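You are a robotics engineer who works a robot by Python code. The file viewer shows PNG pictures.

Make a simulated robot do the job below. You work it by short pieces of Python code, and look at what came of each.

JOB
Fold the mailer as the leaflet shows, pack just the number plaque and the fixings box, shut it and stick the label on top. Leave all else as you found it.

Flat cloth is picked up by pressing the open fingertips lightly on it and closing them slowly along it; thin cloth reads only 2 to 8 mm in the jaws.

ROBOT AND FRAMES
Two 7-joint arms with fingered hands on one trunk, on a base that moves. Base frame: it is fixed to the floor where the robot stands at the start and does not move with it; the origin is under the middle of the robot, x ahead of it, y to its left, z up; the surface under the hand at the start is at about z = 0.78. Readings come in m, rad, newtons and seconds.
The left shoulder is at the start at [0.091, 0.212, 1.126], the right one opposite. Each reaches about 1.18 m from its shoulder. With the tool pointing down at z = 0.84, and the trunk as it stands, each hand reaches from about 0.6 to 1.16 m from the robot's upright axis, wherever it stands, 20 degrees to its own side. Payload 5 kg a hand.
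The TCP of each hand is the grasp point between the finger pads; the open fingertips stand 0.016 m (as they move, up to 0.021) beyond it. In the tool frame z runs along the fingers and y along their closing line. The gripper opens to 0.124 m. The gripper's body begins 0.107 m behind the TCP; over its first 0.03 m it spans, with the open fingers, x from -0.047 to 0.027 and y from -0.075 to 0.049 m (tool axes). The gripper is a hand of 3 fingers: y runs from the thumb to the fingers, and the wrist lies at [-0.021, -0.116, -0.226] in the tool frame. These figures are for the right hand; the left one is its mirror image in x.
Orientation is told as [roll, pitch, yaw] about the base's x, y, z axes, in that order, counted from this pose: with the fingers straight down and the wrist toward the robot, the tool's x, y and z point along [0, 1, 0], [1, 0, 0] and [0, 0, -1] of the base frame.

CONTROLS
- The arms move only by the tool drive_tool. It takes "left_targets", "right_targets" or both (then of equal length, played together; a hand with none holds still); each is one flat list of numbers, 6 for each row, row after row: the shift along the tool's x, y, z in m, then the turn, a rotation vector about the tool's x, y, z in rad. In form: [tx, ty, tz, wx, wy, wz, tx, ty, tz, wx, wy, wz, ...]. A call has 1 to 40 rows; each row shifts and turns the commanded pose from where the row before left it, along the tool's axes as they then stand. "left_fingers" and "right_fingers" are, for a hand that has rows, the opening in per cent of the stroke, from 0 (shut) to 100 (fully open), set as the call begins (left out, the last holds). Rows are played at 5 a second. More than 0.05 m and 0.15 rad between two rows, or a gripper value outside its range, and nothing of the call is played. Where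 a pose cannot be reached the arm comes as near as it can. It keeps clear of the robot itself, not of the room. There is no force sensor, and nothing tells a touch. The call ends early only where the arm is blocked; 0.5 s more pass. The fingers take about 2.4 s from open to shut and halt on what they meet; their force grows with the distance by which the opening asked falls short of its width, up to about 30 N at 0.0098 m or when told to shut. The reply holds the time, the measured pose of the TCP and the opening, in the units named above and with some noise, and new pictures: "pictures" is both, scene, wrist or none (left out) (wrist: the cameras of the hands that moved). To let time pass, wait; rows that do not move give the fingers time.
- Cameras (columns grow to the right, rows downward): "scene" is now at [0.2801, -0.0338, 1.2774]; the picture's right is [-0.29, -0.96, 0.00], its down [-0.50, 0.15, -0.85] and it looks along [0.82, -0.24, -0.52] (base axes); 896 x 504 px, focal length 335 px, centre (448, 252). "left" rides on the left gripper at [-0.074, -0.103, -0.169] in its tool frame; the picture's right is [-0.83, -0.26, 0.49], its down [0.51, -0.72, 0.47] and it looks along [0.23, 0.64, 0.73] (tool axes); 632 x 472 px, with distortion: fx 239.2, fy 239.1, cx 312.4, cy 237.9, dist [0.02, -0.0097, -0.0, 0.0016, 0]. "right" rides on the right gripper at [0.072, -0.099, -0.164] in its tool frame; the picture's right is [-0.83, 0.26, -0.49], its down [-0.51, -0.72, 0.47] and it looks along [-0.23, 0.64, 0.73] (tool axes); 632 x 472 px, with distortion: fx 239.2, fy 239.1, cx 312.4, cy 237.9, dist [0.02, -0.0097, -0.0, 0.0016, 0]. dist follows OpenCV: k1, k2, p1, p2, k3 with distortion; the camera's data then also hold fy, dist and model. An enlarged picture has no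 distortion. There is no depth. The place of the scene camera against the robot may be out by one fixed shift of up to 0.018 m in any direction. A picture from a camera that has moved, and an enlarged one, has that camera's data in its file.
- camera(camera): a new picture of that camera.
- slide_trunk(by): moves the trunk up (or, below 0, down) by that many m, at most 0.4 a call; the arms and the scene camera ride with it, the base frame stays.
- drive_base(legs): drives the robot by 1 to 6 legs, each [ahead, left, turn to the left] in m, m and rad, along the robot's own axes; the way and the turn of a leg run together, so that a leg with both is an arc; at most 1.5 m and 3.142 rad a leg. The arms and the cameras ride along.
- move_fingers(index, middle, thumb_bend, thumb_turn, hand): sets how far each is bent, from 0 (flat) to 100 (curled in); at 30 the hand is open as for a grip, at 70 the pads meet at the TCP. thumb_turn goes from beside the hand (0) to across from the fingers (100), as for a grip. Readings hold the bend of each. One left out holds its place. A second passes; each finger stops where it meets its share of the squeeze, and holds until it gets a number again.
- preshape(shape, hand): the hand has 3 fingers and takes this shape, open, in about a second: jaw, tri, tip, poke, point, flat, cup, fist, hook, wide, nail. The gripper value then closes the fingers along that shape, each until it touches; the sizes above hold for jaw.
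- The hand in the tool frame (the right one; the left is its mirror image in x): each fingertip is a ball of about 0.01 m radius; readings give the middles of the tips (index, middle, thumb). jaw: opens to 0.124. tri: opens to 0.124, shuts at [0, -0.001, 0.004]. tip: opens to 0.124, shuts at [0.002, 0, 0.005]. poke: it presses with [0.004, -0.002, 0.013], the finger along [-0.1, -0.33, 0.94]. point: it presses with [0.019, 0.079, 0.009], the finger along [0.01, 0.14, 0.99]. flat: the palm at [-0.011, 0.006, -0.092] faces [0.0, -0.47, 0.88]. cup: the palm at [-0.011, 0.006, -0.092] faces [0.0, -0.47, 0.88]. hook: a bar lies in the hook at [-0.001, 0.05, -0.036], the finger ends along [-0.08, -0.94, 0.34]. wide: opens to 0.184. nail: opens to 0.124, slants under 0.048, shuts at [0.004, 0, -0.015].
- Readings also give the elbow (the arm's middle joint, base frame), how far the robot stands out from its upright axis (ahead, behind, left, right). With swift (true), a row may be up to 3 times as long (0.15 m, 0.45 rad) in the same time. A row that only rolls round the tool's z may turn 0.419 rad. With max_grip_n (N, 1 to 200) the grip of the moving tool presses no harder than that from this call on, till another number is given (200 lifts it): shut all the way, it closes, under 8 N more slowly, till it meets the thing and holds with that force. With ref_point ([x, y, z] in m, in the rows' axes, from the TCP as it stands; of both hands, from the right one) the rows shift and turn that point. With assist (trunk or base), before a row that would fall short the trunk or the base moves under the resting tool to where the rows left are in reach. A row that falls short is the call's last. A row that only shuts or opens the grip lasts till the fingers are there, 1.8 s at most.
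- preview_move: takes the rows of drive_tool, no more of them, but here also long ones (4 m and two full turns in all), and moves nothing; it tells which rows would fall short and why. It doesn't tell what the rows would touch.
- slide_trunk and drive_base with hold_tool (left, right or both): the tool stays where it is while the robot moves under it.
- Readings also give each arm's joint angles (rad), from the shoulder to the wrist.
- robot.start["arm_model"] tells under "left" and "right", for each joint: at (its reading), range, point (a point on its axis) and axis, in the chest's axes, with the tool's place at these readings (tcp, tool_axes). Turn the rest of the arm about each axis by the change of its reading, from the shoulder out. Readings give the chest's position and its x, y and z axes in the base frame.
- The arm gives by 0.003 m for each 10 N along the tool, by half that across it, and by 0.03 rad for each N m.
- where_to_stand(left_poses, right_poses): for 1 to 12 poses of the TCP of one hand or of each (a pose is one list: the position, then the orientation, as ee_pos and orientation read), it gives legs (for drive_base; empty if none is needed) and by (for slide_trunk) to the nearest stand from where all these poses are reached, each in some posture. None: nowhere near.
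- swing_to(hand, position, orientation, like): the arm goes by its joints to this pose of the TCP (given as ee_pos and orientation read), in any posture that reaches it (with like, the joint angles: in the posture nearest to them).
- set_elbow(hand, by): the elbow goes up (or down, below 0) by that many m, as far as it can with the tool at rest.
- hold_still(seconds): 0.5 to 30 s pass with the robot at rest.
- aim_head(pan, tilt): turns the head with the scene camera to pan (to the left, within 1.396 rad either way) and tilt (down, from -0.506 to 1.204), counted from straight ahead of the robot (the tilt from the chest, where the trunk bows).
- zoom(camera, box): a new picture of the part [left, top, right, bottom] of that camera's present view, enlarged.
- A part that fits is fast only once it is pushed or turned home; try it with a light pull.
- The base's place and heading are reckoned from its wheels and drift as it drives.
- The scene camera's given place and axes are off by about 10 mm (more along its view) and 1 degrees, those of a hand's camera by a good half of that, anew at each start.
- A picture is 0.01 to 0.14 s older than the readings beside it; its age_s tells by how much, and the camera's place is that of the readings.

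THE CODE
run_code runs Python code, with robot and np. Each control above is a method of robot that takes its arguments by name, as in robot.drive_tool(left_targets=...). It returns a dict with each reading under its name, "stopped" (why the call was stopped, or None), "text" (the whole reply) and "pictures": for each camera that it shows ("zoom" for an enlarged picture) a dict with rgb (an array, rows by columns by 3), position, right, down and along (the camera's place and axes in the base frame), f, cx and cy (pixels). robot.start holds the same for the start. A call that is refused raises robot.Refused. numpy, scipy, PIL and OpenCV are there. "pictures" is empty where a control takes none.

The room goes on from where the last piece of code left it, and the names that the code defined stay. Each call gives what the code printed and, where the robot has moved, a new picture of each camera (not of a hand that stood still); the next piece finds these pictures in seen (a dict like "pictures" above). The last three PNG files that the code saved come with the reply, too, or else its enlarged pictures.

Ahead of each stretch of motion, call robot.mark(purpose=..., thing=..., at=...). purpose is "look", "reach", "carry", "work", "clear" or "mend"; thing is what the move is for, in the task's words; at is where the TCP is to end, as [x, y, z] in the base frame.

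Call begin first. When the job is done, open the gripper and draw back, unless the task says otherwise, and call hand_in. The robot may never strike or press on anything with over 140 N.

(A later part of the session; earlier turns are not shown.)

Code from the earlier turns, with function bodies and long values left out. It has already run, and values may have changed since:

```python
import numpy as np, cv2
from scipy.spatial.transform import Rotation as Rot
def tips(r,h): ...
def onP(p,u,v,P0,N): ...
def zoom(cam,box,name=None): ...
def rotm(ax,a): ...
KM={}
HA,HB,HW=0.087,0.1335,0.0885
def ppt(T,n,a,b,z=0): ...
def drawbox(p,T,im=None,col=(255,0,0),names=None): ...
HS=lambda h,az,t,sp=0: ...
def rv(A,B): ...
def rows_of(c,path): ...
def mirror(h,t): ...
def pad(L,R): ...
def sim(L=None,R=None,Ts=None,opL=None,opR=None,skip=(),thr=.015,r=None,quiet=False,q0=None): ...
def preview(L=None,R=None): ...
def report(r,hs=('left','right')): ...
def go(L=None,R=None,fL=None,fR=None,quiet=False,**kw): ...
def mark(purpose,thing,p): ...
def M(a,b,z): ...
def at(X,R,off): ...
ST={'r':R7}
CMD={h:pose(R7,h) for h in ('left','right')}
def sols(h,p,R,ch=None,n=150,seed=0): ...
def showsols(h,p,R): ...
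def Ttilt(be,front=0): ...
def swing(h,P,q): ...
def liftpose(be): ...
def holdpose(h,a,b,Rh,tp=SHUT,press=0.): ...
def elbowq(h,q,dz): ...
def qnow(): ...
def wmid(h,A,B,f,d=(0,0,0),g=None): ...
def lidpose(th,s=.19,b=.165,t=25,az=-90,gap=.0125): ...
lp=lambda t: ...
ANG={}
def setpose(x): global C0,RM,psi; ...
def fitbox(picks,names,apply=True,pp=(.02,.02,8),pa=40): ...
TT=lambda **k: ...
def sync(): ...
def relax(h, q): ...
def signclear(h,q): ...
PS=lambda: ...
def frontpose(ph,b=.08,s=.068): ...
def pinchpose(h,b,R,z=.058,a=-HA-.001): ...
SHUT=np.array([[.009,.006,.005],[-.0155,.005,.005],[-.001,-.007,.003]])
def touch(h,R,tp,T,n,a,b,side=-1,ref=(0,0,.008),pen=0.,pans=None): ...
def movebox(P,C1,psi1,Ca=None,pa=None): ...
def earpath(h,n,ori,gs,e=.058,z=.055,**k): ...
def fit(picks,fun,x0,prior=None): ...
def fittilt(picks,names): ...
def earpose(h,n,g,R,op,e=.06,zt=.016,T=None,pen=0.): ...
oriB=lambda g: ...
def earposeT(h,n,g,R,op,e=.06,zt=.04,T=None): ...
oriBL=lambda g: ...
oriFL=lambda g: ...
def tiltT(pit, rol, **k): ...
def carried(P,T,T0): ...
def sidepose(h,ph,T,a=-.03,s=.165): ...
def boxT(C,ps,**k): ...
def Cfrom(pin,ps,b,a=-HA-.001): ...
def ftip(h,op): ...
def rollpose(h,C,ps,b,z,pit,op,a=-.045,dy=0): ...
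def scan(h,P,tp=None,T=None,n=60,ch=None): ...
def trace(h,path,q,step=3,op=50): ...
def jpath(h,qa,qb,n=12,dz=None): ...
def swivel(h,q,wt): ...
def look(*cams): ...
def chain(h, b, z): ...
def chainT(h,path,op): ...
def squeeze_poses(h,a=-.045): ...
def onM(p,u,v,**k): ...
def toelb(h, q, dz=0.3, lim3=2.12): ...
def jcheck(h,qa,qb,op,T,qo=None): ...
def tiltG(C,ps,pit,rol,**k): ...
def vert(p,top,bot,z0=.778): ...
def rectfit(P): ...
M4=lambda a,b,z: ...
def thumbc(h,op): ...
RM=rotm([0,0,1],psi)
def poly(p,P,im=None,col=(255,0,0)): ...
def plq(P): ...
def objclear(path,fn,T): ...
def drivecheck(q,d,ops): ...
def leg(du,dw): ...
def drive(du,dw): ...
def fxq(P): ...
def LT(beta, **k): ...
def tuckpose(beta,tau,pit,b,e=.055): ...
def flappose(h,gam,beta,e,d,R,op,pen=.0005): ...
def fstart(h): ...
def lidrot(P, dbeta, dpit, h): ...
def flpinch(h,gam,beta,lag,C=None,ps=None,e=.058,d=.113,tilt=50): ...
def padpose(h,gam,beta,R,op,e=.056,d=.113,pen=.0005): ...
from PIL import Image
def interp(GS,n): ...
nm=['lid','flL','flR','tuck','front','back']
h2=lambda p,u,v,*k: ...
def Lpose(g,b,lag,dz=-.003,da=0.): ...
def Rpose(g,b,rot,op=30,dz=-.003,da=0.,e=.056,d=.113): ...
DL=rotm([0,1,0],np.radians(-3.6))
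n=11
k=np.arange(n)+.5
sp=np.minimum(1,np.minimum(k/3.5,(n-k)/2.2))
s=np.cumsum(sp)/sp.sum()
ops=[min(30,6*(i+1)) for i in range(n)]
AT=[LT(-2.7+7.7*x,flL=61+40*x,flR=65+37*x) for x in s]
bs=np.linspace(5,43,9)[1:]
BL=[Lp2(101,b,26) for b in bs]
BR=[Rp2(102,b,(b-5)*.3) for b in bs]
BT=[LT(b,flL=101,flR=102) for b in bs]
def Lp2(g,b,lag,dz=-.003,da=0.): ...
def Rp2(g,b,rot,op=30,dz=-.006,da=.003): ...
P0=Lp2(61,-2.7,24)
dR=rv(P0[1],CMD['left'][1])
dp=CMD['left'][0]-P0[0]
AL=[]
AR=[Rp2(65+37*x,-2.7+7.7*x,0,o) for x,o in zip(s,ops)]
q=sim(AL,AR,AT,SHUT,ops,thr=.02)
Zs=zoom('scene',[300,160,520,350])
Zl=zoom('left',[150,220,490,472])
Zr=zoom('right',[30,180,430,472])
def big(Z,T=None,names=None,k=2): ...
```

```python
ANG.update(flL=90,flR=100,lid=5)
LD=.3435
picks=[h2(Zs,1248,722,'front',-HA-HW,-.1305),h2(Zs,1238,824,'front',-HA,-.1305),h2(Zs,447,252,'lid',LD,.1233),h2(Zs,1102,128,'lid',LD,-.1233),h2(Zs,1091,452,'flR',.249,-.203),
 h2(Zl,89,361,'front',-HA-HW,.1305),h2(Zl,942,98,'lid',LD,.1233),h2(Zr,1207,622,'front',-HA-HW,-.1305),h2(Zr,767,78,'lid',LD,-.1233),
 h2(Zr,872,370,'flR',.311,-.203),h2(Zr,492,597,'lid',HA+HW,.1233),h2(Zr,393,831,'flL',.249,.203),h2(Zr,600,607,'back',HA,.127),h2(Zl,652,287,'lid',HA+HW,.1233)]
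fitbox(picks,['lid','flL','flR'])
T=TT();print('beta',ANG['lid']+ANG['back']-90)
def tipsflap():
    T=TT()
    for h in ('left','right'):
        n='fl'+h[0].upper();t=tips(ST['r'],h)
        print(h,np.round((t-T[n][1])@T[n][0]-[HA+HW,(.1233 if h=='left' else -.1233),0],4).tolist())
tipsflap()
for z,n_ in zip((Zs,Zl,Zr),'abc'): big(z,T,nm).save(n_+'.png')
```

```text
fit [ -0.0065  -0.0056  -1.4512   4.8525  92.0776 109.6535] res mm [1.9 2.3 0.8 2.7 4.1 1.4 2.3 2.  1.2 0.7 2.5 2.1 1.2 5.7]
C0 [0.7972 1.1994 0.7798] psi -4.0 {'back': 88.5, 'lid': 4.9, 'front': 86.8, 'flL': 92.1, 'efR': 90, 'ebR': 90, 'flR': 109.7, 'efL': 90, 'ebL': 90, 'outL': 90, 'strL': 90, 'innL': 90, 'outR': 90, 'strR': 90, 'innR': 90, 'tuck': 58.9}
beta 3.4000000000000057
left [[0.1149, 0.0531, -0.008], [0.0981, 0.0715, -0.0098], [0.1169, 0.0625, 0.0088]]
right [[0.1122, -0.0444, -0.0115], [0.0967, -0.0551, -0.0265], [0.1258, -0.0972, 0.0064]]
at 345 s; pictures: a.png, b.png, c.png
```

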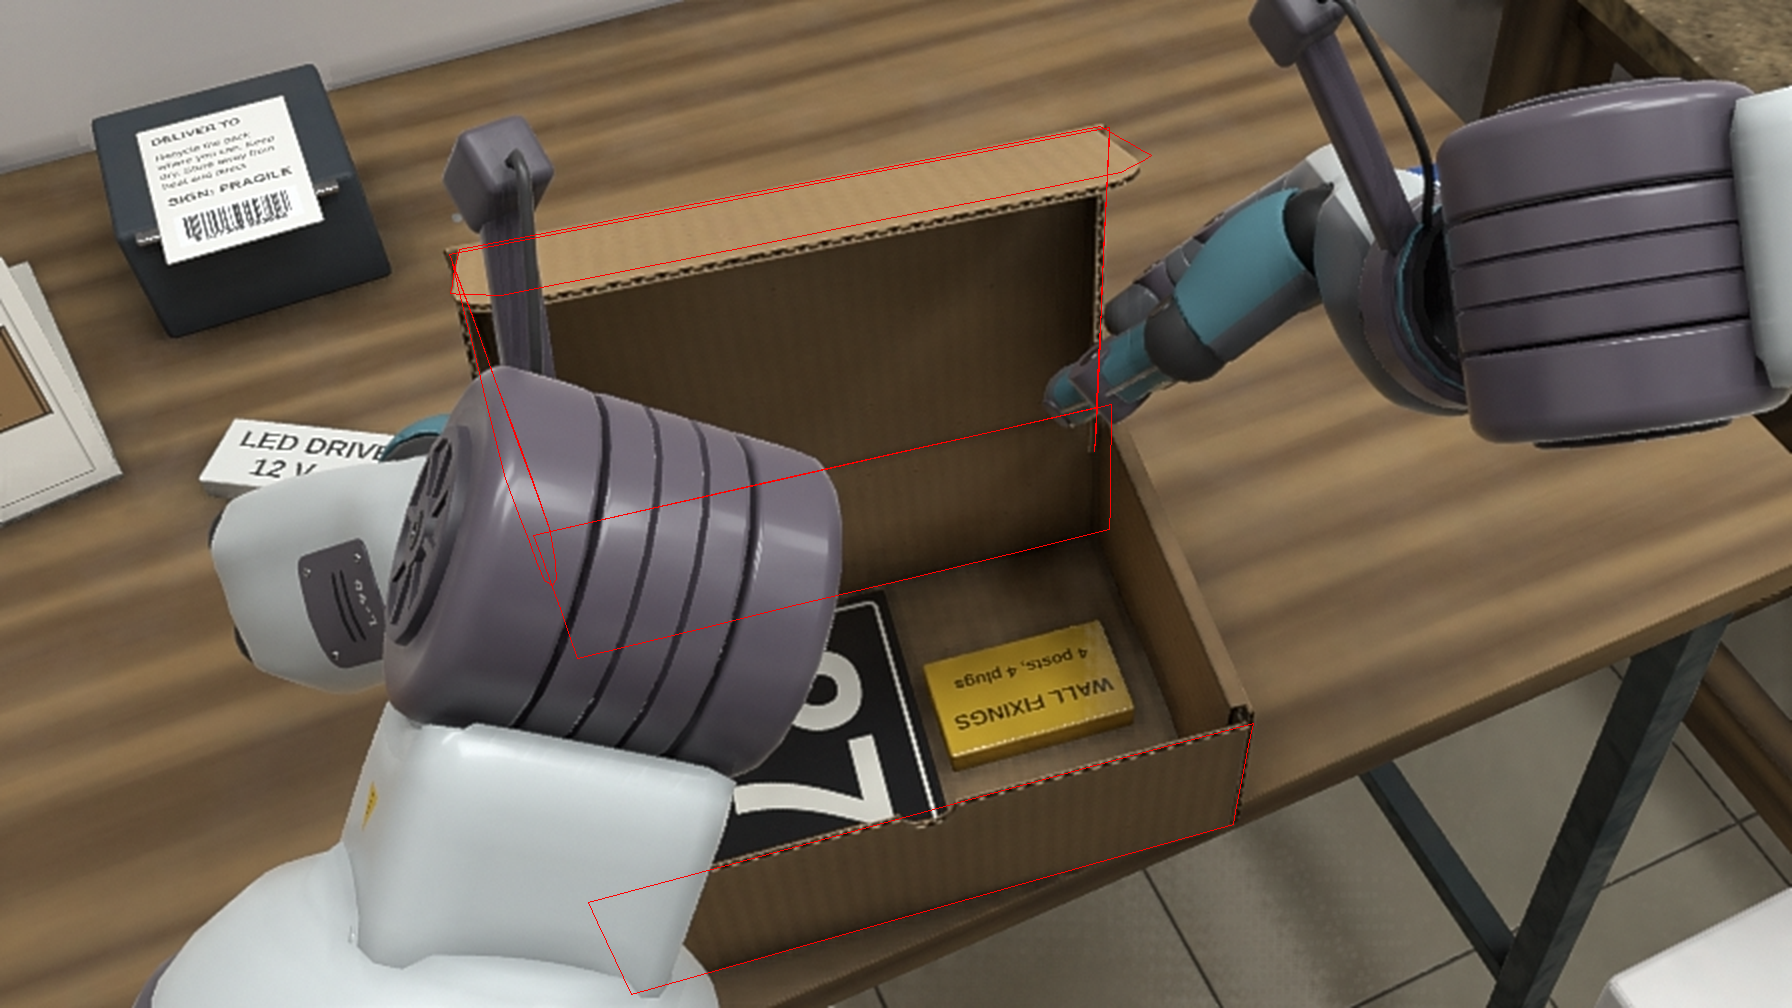

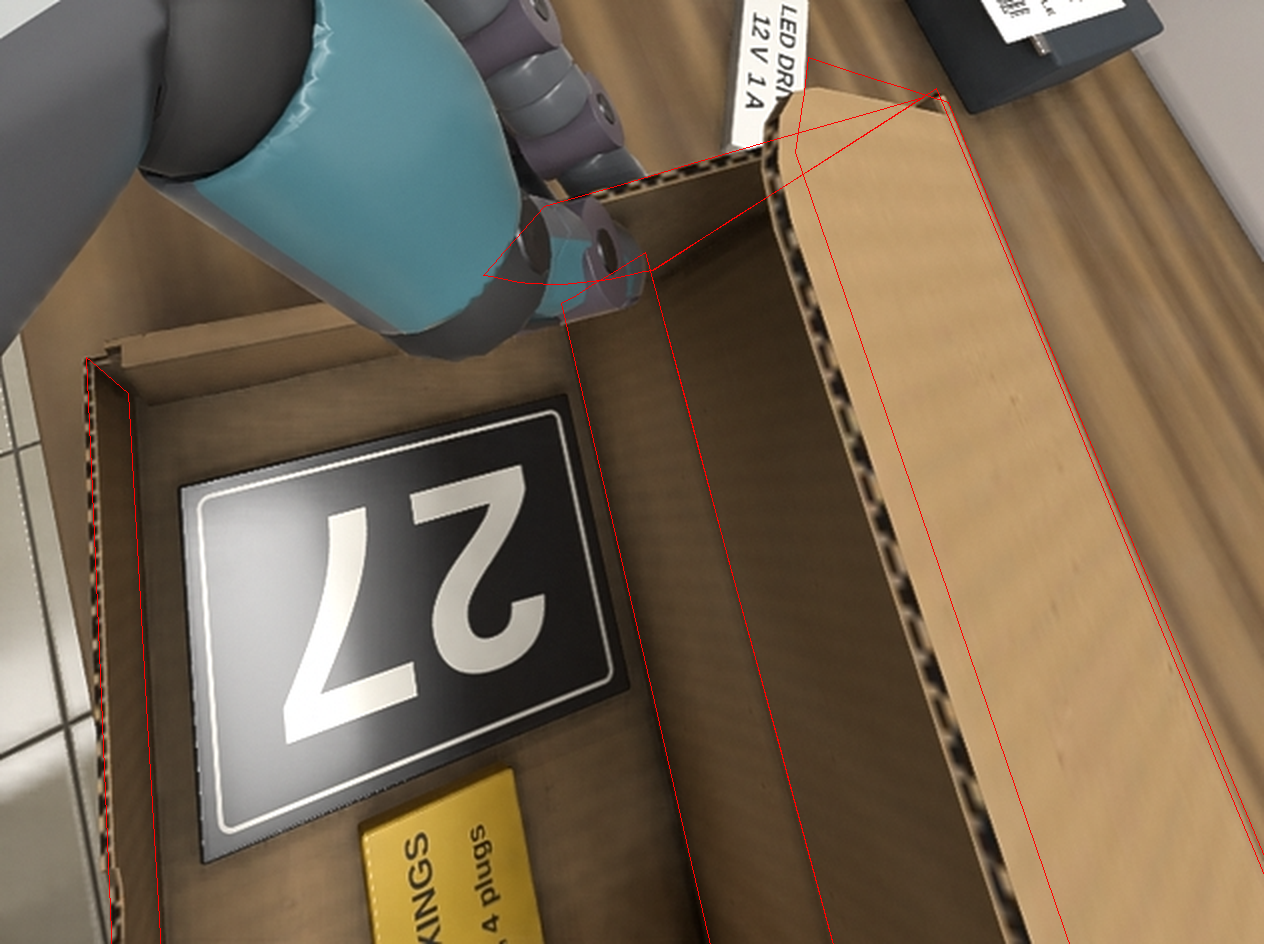

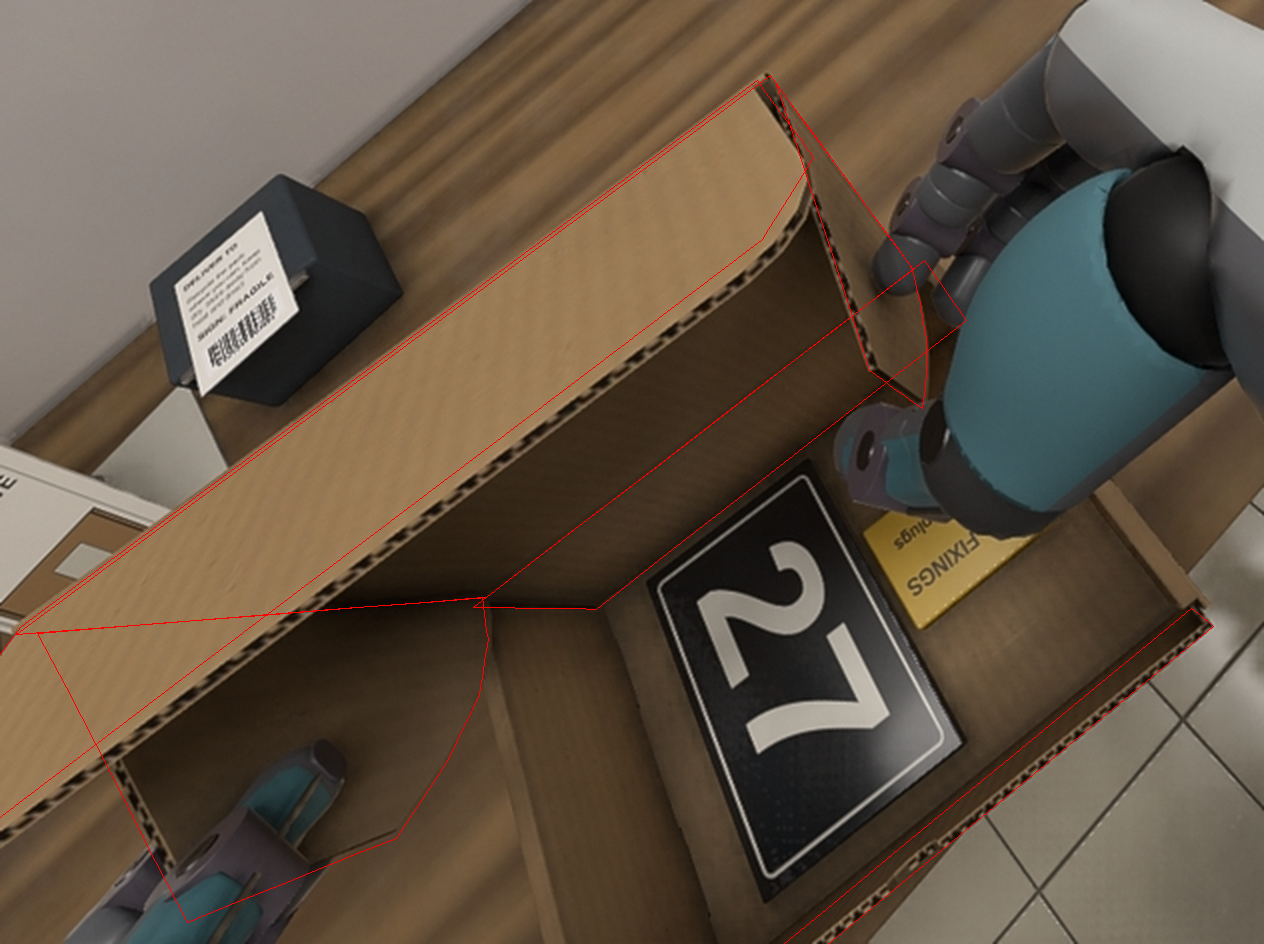

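```python
ANG['tuck']=62
b0=3.4
P0=Lp2(96,b0,26);dR=rv(P0[1],CMD['left'][1]);dp=CMD['left'][0]-P0[0];print('L',RM.T@dp,np.degrees(dR))
def Rp3(g,b,rot,op=30,dz=-.004,da=0.): return Rpose(g,b,rot,op,dz,da,e=.052,d=.106)
P1=Rp3(112,b0,0);dpR=CMD['right'][0]-P1[0];print('R',RM.T@dpR)
n=13
k=np.arange(n)+.5;sp=np.minimum(1,np.minimum(k/2.5,(n-k)/2.2));s=np.cumsum(sp)/sp.sum()
BL=[];BR=[];BT=[]
for x in s:
    b=b0+(42-b0)*x;y=min(1,x*3.5);gL=96+6*y;gR=112-4*x
    P=Lp2(gL,b,26+2*y,dz=-.004);BL.append((P[0]+dp*(1-y),P[1]@Rot.from_rotvec(dR*(1-y)).as_matrix()))
    P=Rp3(gR,b,12*x);BR.append((P[0]+dpR*(1-y),P[1]));BT.append(LT(b,flL=gL,flR=gR))
q=sim(BL,BR,BT,SHUT,30,thr=.02);safe();preview(BL,BR)
print(np.round([np.r_[a[0],b[0]] for a,b in zip(BL,BR)],4))
```

```text
L [ 0.0006  0.0012 -0.0019] [-4.0434 -3.639  -3.8139]
R [ 0.0031 -0.     -0.0023]
left rows 13 ik err 0.0002 limit margin 0.23 max step 0.16 q [-0.03 -0.08 -0.38  2.05 -1.29 -0.77  2.77] elbow [0.13 1.5  0.87]
right rows 13 ik err 0.0002 limit margin 0.24 max step 0.15 q [ 0.99  1.11 -1.33  2.26 -0.03 -0.97  2.62] elbow [0.29 0.68 1.15]
L/thumb/flL -11@11; L/tip/flL -8@3; R/tip/flR -2@0; L/fing/flL -0@0; R/thumb/tuck 3@12; R/thumb/flR 5@9; R/fing/flR 6@0; L/fing/strL 10@12; L/fing/outL 11@12; L/fing/innL 11@12; L/fing/efL 14@12; R/tip/strR 16@12; L/tip/strL 16@12; L/tip/innL 17@12; R/tip/innR 17@12; R/tip/outR 17@12
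preview: every row is in reach
[[0.8265 1.3183 0.9733 0.7997 1.0942 0.98  ]
 [0.8222 1.3171 0.971  0.7951 1.0943 0.9777]
 [0.8155 1.3152 0.9668 0.7876 1.0945 0.9737]
 [0.809  1.3132 0.9623 0.7804 1.0946 0.9693]
 [0.803  1.313  0.9569 0.7741 1.0942 0.964 ]
 [0.7974 1.3134 0.9509 0.7687 1.0943 0.9581]
 [0.7922 1.3138 0.9447 0.7635 1.0943 0.9519]
 [0.7873 1.3141 0.9381 0.7588 1.0942 0.9455]
 [0.7829 1.3144 0.9312 0.7545 1.0942 0.9387]
 [0.7789 1.3147 0.924  0.7505 1.0941 0.9317]
 [0.7754 1.3149 0.9167 0.747  1.094  0.9245]
 [0.7733 1.3151 0.9115 0.7449 1.0939 0.9195]
 [0.7726 1.3151 0.9098 0.7442 1.0938 0.9178]]
at 345 s; pictures: scene
```

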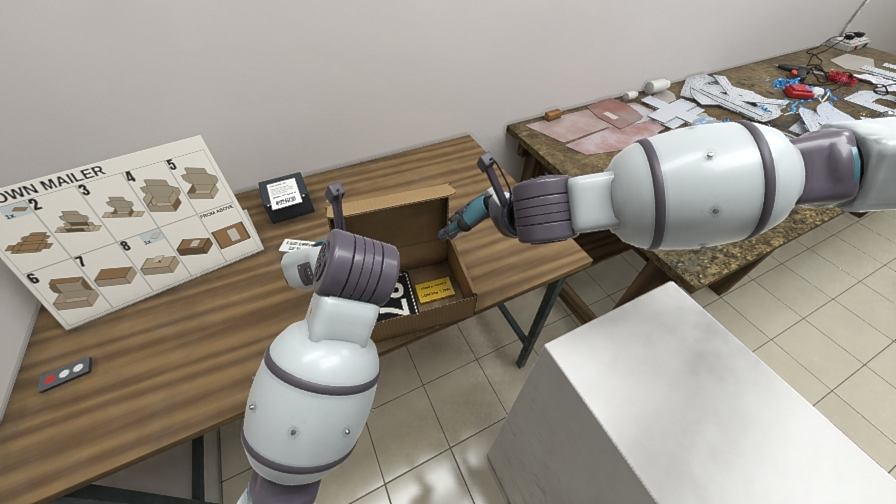

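```python
BR=[]
for x in s:
    b=b0+(42-b0)*x;y=min(1,x*3.5);gR=112-4*x
    P=Rp3(gR,b,15*x);BR.append((P[0]+dpR*(1-y),P[1]))
q=sim(BL,BR,BT,SHUT,30,thr=.012);safe();preview(BL,BR)
def envmin(names=('sign','table','wallL','leaflet')):
    for n_ in names:
        k=min((k for k in ST['worst'] if k[0]!='LR' and k[2]==n_),key=lambda k:ST['worst'][k][0]);print(k,round(ST['worst'][k][0]*1000),'@',ST['worst'][k][1],end='; ')
    print()
envmin()
mark('work','lid of the mailer',BL[-1][0])
r=go(BL,BR)
```

```text
left rows 13 ik err 0.0002 limit margin 0.23 max step 0.16 q [-0.03 -0.08 -0.38  2.05 -1.29 -0.77  2.77] elbow [0.13 1.5  0.87]
right rows 13 ik err 0.0002 limit margin 0.24 max step 0.15 q [ 0.88  1.1  -1.24  2.26 -0.12 -0.95  2.61] elbow [0.27 0.69 1.13]
L/thumb/flL -11@11; L/tip/flL -8@3; R/tip/flR -2@0; L/fing/flL -0@0; R/thumb/flR 5@9; R/fing/flR 6@0; R/thumb/tuck 7@12; L/fing/strL 10@12; L/fing/outL 11@12; L/fing/innL 11@12
preview: every row is in reach
('R', np.str_('wrist'), 'sign') 36 @ 12; ('L', np.str_('fing'), 'table') 101 @ 12; ('L', np.str_('elbow'), 'wallL') 295 @ 8; ('L', np.str_('tip'), 'leaflet') 360 @ 0; 
left pos [0.7716 1.3179 0.9138] err mm [-1.1  2.7  4. ] rot [-0.7 -0.5  0.3] w 0.0 bend [70.0, 70.0, 68.0, 100.0] elbow [0.26 1.65 0.87] q [ 0.2   0.29 -0.71  2.05 -1.15 -1.22  2.96]
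   tips tool [[-7.4, 5.2, 5.5], [14.5, 9.2, 4.5], [-1.1, -12.7, 4.3]]
right pos [0.7451 1.0907 0.9169] err mm [ 1.5 -3.2  0.3] rot [-0.1 -0.3  0.2] w 0.0385 bend [59.0, 58.0, 58.0, 100.0] elbow [0.32 0.68 1.19] q [ 1.25  1.12 -1.66  2.26 -0.16 -0.98  2.82]
   tips tool [[7.6, 28.7, 3.6], [-15.0, 28.8, 4.4], [0.2, -30.1, 3.9]]
at 348 s; pictures: scene, right, left
```

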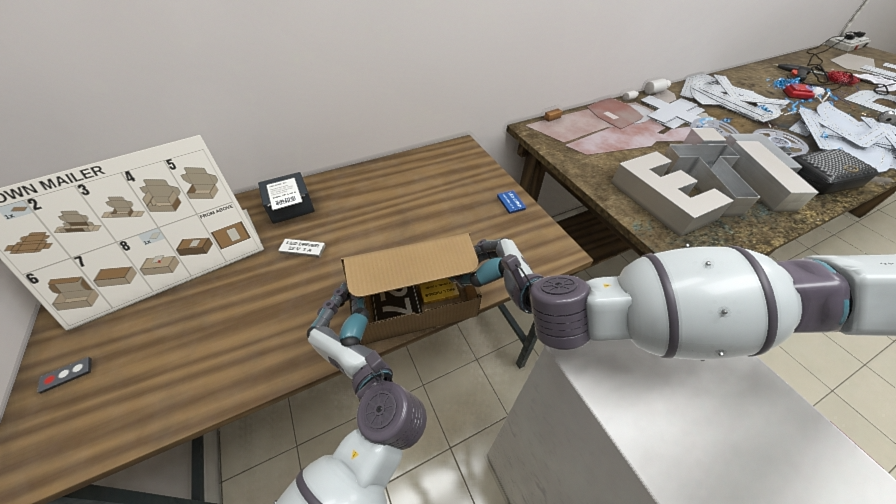

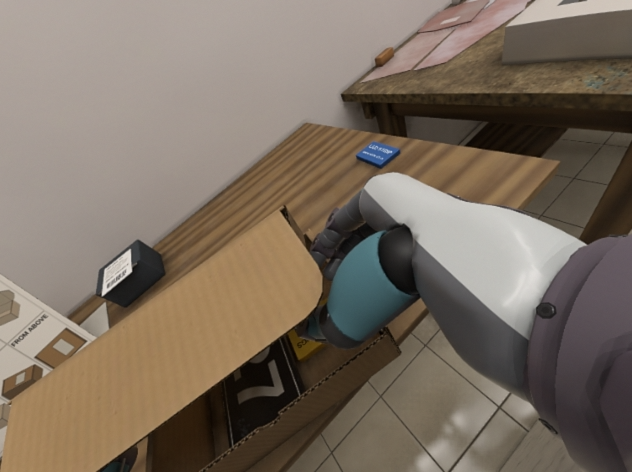

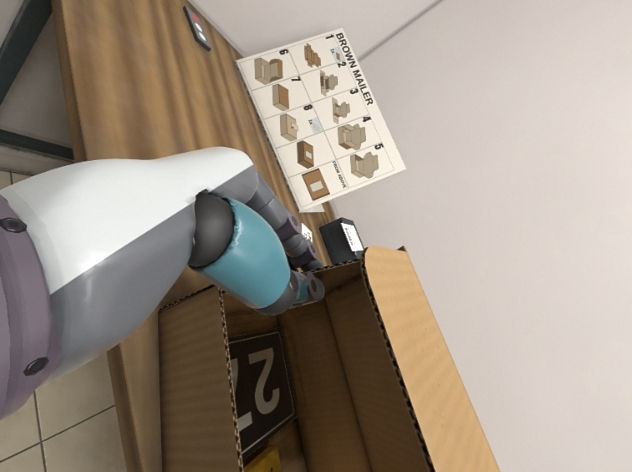

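```python
Zs=zoom('scene',[320,220,510,360]);Zl=zoom('left',[140,220,480,472]);Zr=zoom('right',[90,190,430,472])
for z,n_ in zip((Zs,Zl,Zr),'abc'): big(z).save(n_+'.png')
```

```text
at 348 s; pictures: a.png, b.png, c.png
```

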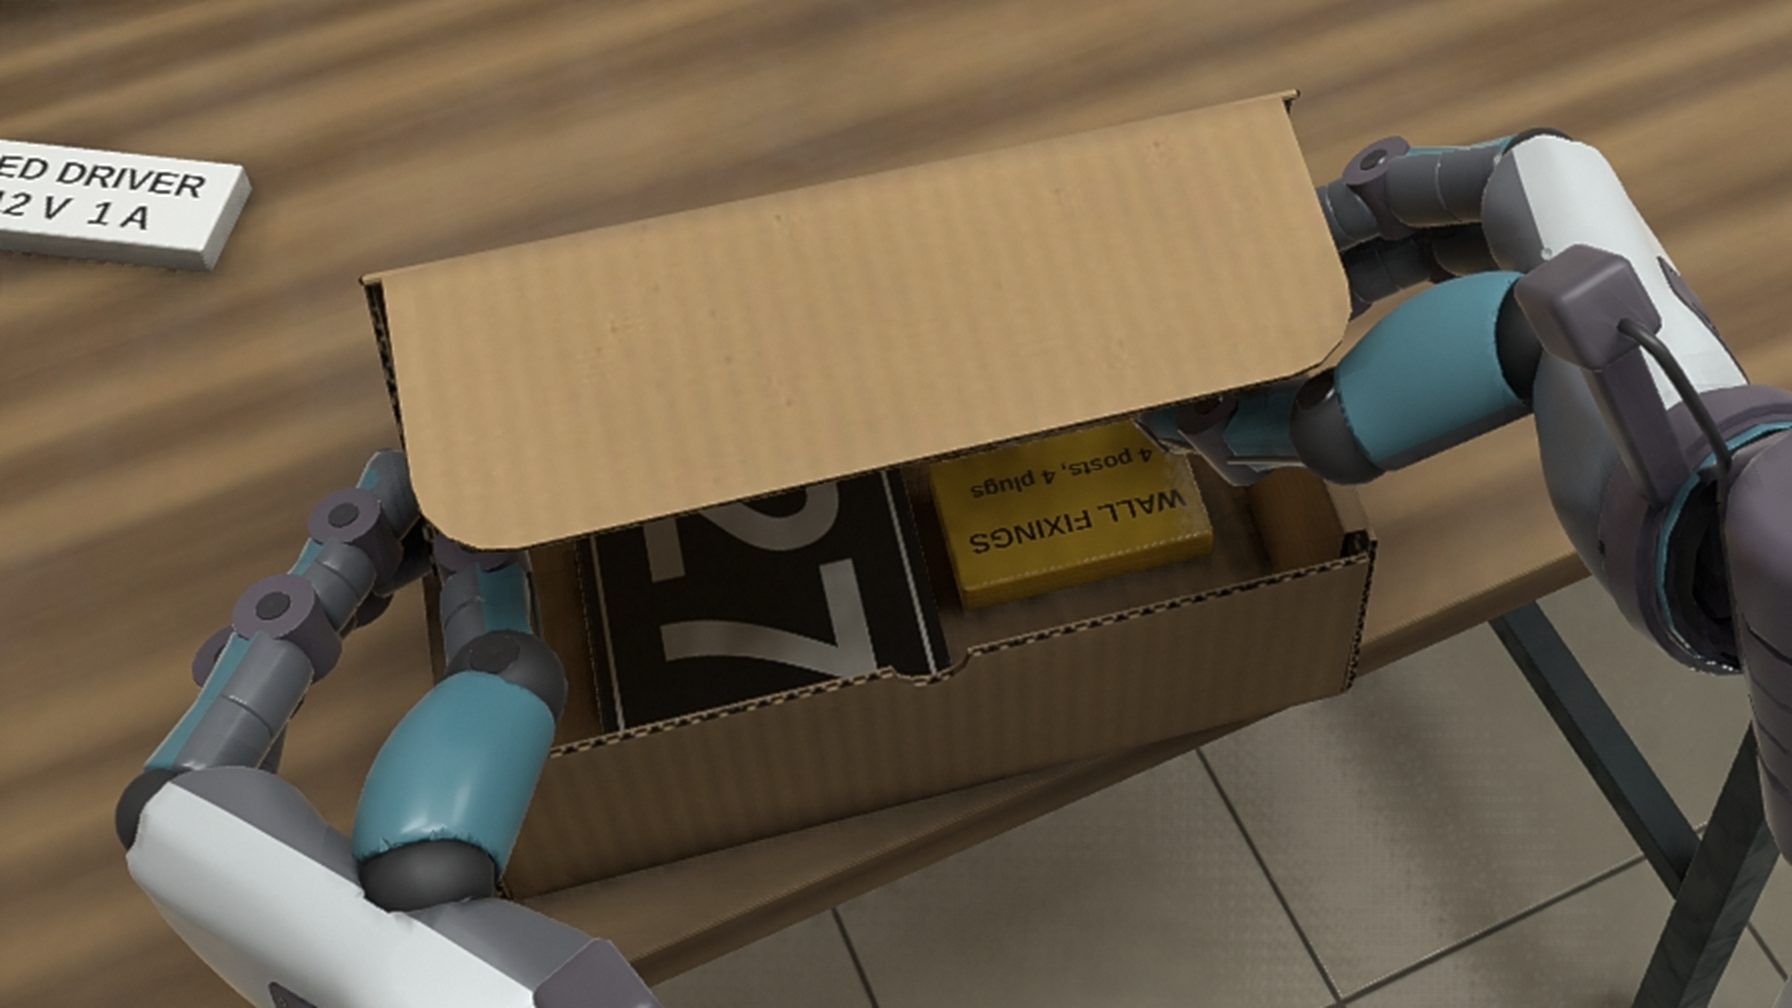

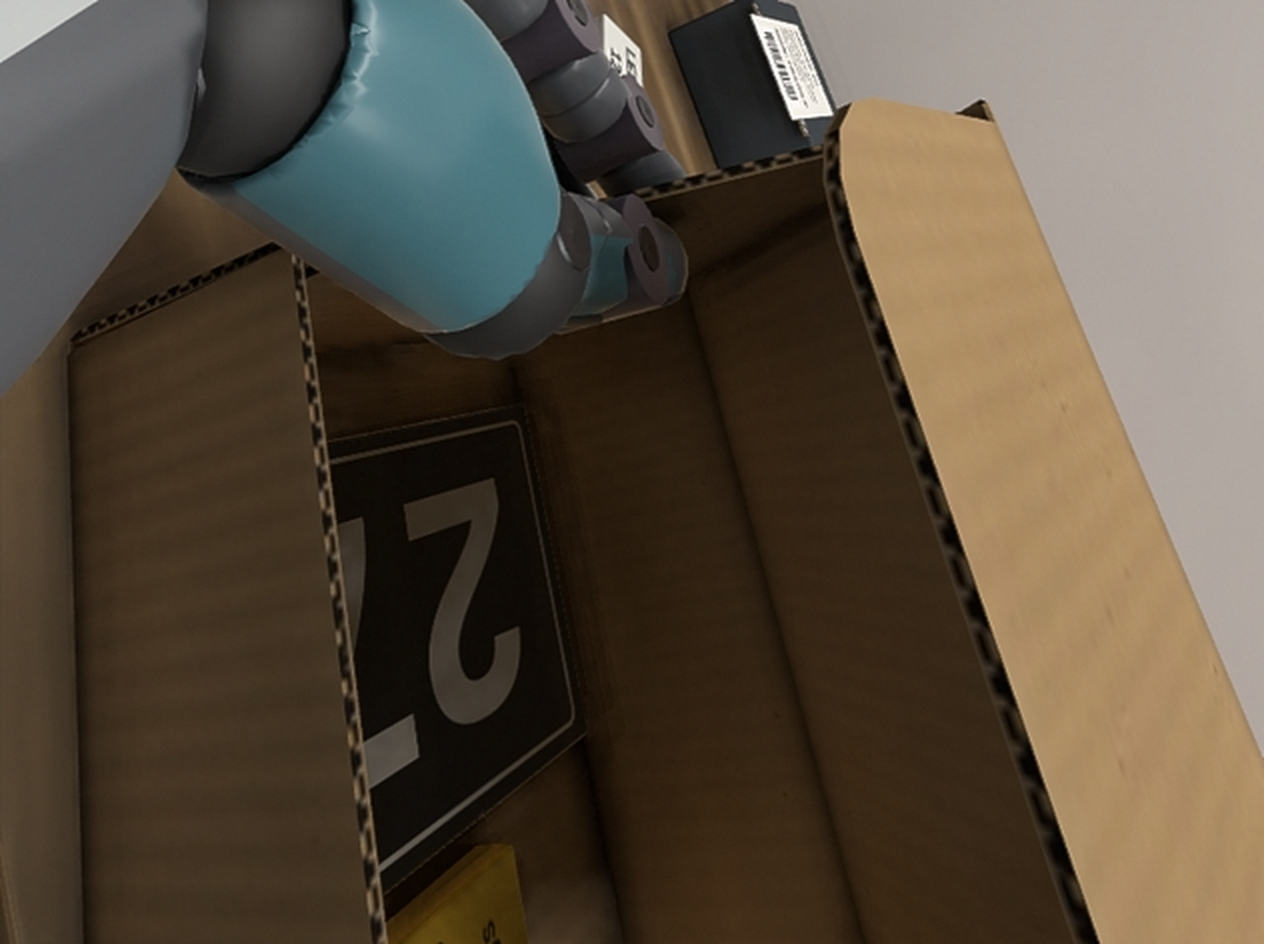

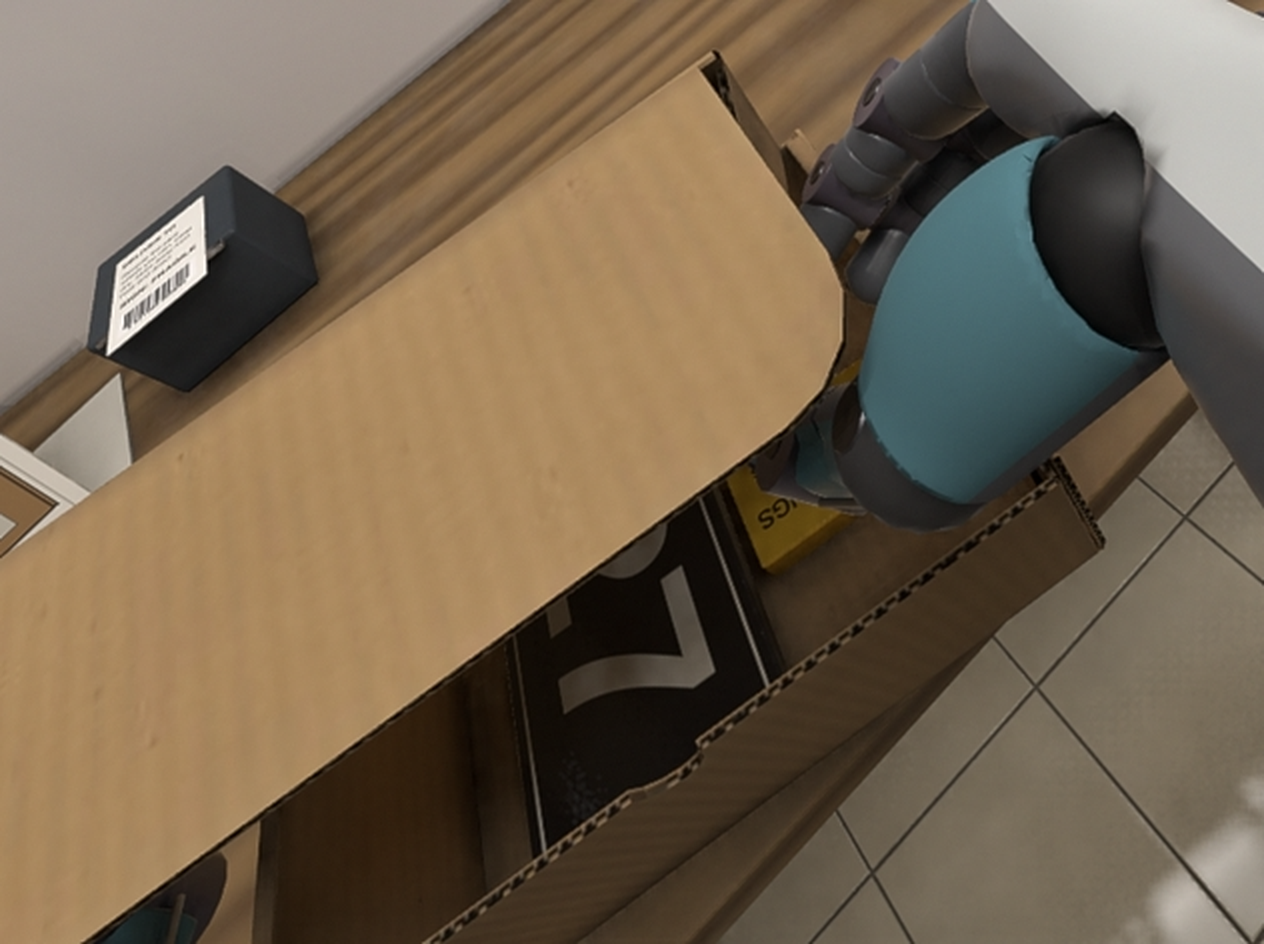

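```python
ANG.update(flL=95,flR=108,lid=41,tuck=62)
picks=[h2(Zs,1374,556,'front',-HA-HW,-.1305),h2(Zs,1350,690,'front',-HA,-.1305),h2(Zs,505,898,'front',-HA,.1305),h2(Zs,363,279,'lid',LD,.1233),h2(Zs,1297,92,'lid',LD,-.1233),
 h2(Zl,73,342,'front',-HA,.1305),h2(Zl,986,103,'lid',LD,.1233),h2(Zr,1060,478,'front',-HA-HW,-.1305),h2(Zr,1102,545,'front',-HA,-.1305),h2(Zr,716,53,'lid',LD,-.1233),h2(Zl,692,283,'lid',HA+HW,.1233),
 h2(Zs,925,672,'front',-HA-HW+.003,0)]
fitbox(picks,['lid'])
print('beta',ANG['lid']+ANG['back']-90)
T=TT()
for h in ('left','right'):
    t=(tips(ST['r'],h)-T['lid'][1])@T['lid'][0]-[HA+HW,0,0];print(h,'d,b,e',np.round(t,4).tolist())
# tuck outline in the tuck's plane, for several angles
for tau in (58,62,66):
    T=TT(tuck=tau);f=lambda p,u,v:np.round((onP(p,u/2,v/2,ppt(T,'tuck',.345,0),T['tuck'][0][:,2])-T['tuck'][1])@T['tuck'][0],4)[:2]
    print(tau,[f(Zs,*x).tolist() for x in ((413,490),(440,533),(480,549),(900,466),(1300,373),(1340,343),(1351,300))],f(Zr,500,640),f(Zl,950,560))
T=TT()
for z,n_ in zip((Zs,Zl,Zr),'abc'): big(z,T,nm+['strL','strR']).save(n_+'.png')
```

```text
fit [ 0.0001 -0.0105 -1.9366 42.5889] res mm [1.1 2.1 5.4 1.8 1.8 2.5 1.8 2.4 4.4 1.7 2.9 4.3]
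C0 [0.7973 1.1889 0.7798] psi -6.0 {'back': 88.5, 'lid': 42.6, 'front': 86.8, 'flL': 95, 'efR': 90, 'ebR': 90, 'flR': 108, 'efL': 90, 'ebL': 90, 'outL': 90, 'strL': 90, 'innL': 90, 'outR': 90, 'strR': 90, 'innR': 90, 'tuck': 62}
beta 41.099999999999994
left d,b,e [[0.1182, 0.1301, 0.0571], [0.103, 0.1306, 0.0734], [0.1206, 0.1126, 0.0642]]
right d,b,e [[0.106, -0.1164, 0.0459], [0.0982, -0.1247, 0.0654], [0.1372, -0.0809, 0.0817]]
58 [[0.4076, 0.1193], [0.4202, 0.1146], [0.4266, 0.1061], [0.4293, 0.0062], [0.4283, -0.0961], [0.4225, -0.1086], [0.4113, -0.1152]] [ 0.4261 -0.0404] [0.4351 0.0581]
62 [[0.4055, 0.1199], [0.4179, 0.1152], [0.4241, 0.1067], [0.4267, 0.0057], [0.4257, -0.0977], [0.4201, -0.1101], [0.4091, -0.1166]] [ 0.4238 -0.0368] [0.4233 0.0554]
66 [[0.4038, 0.1204], [0.416, 0.1158], [0.4221, 0.1073], [0.4247, 0.0052], [0.4237, -0.0991], [0.4182, -0.1116], [0.4074, -0.1179]] [ 0.4221 -0.0334] [0.4145 0.0534]
at 348 s; pictures: a.png, b.png, c.png
```

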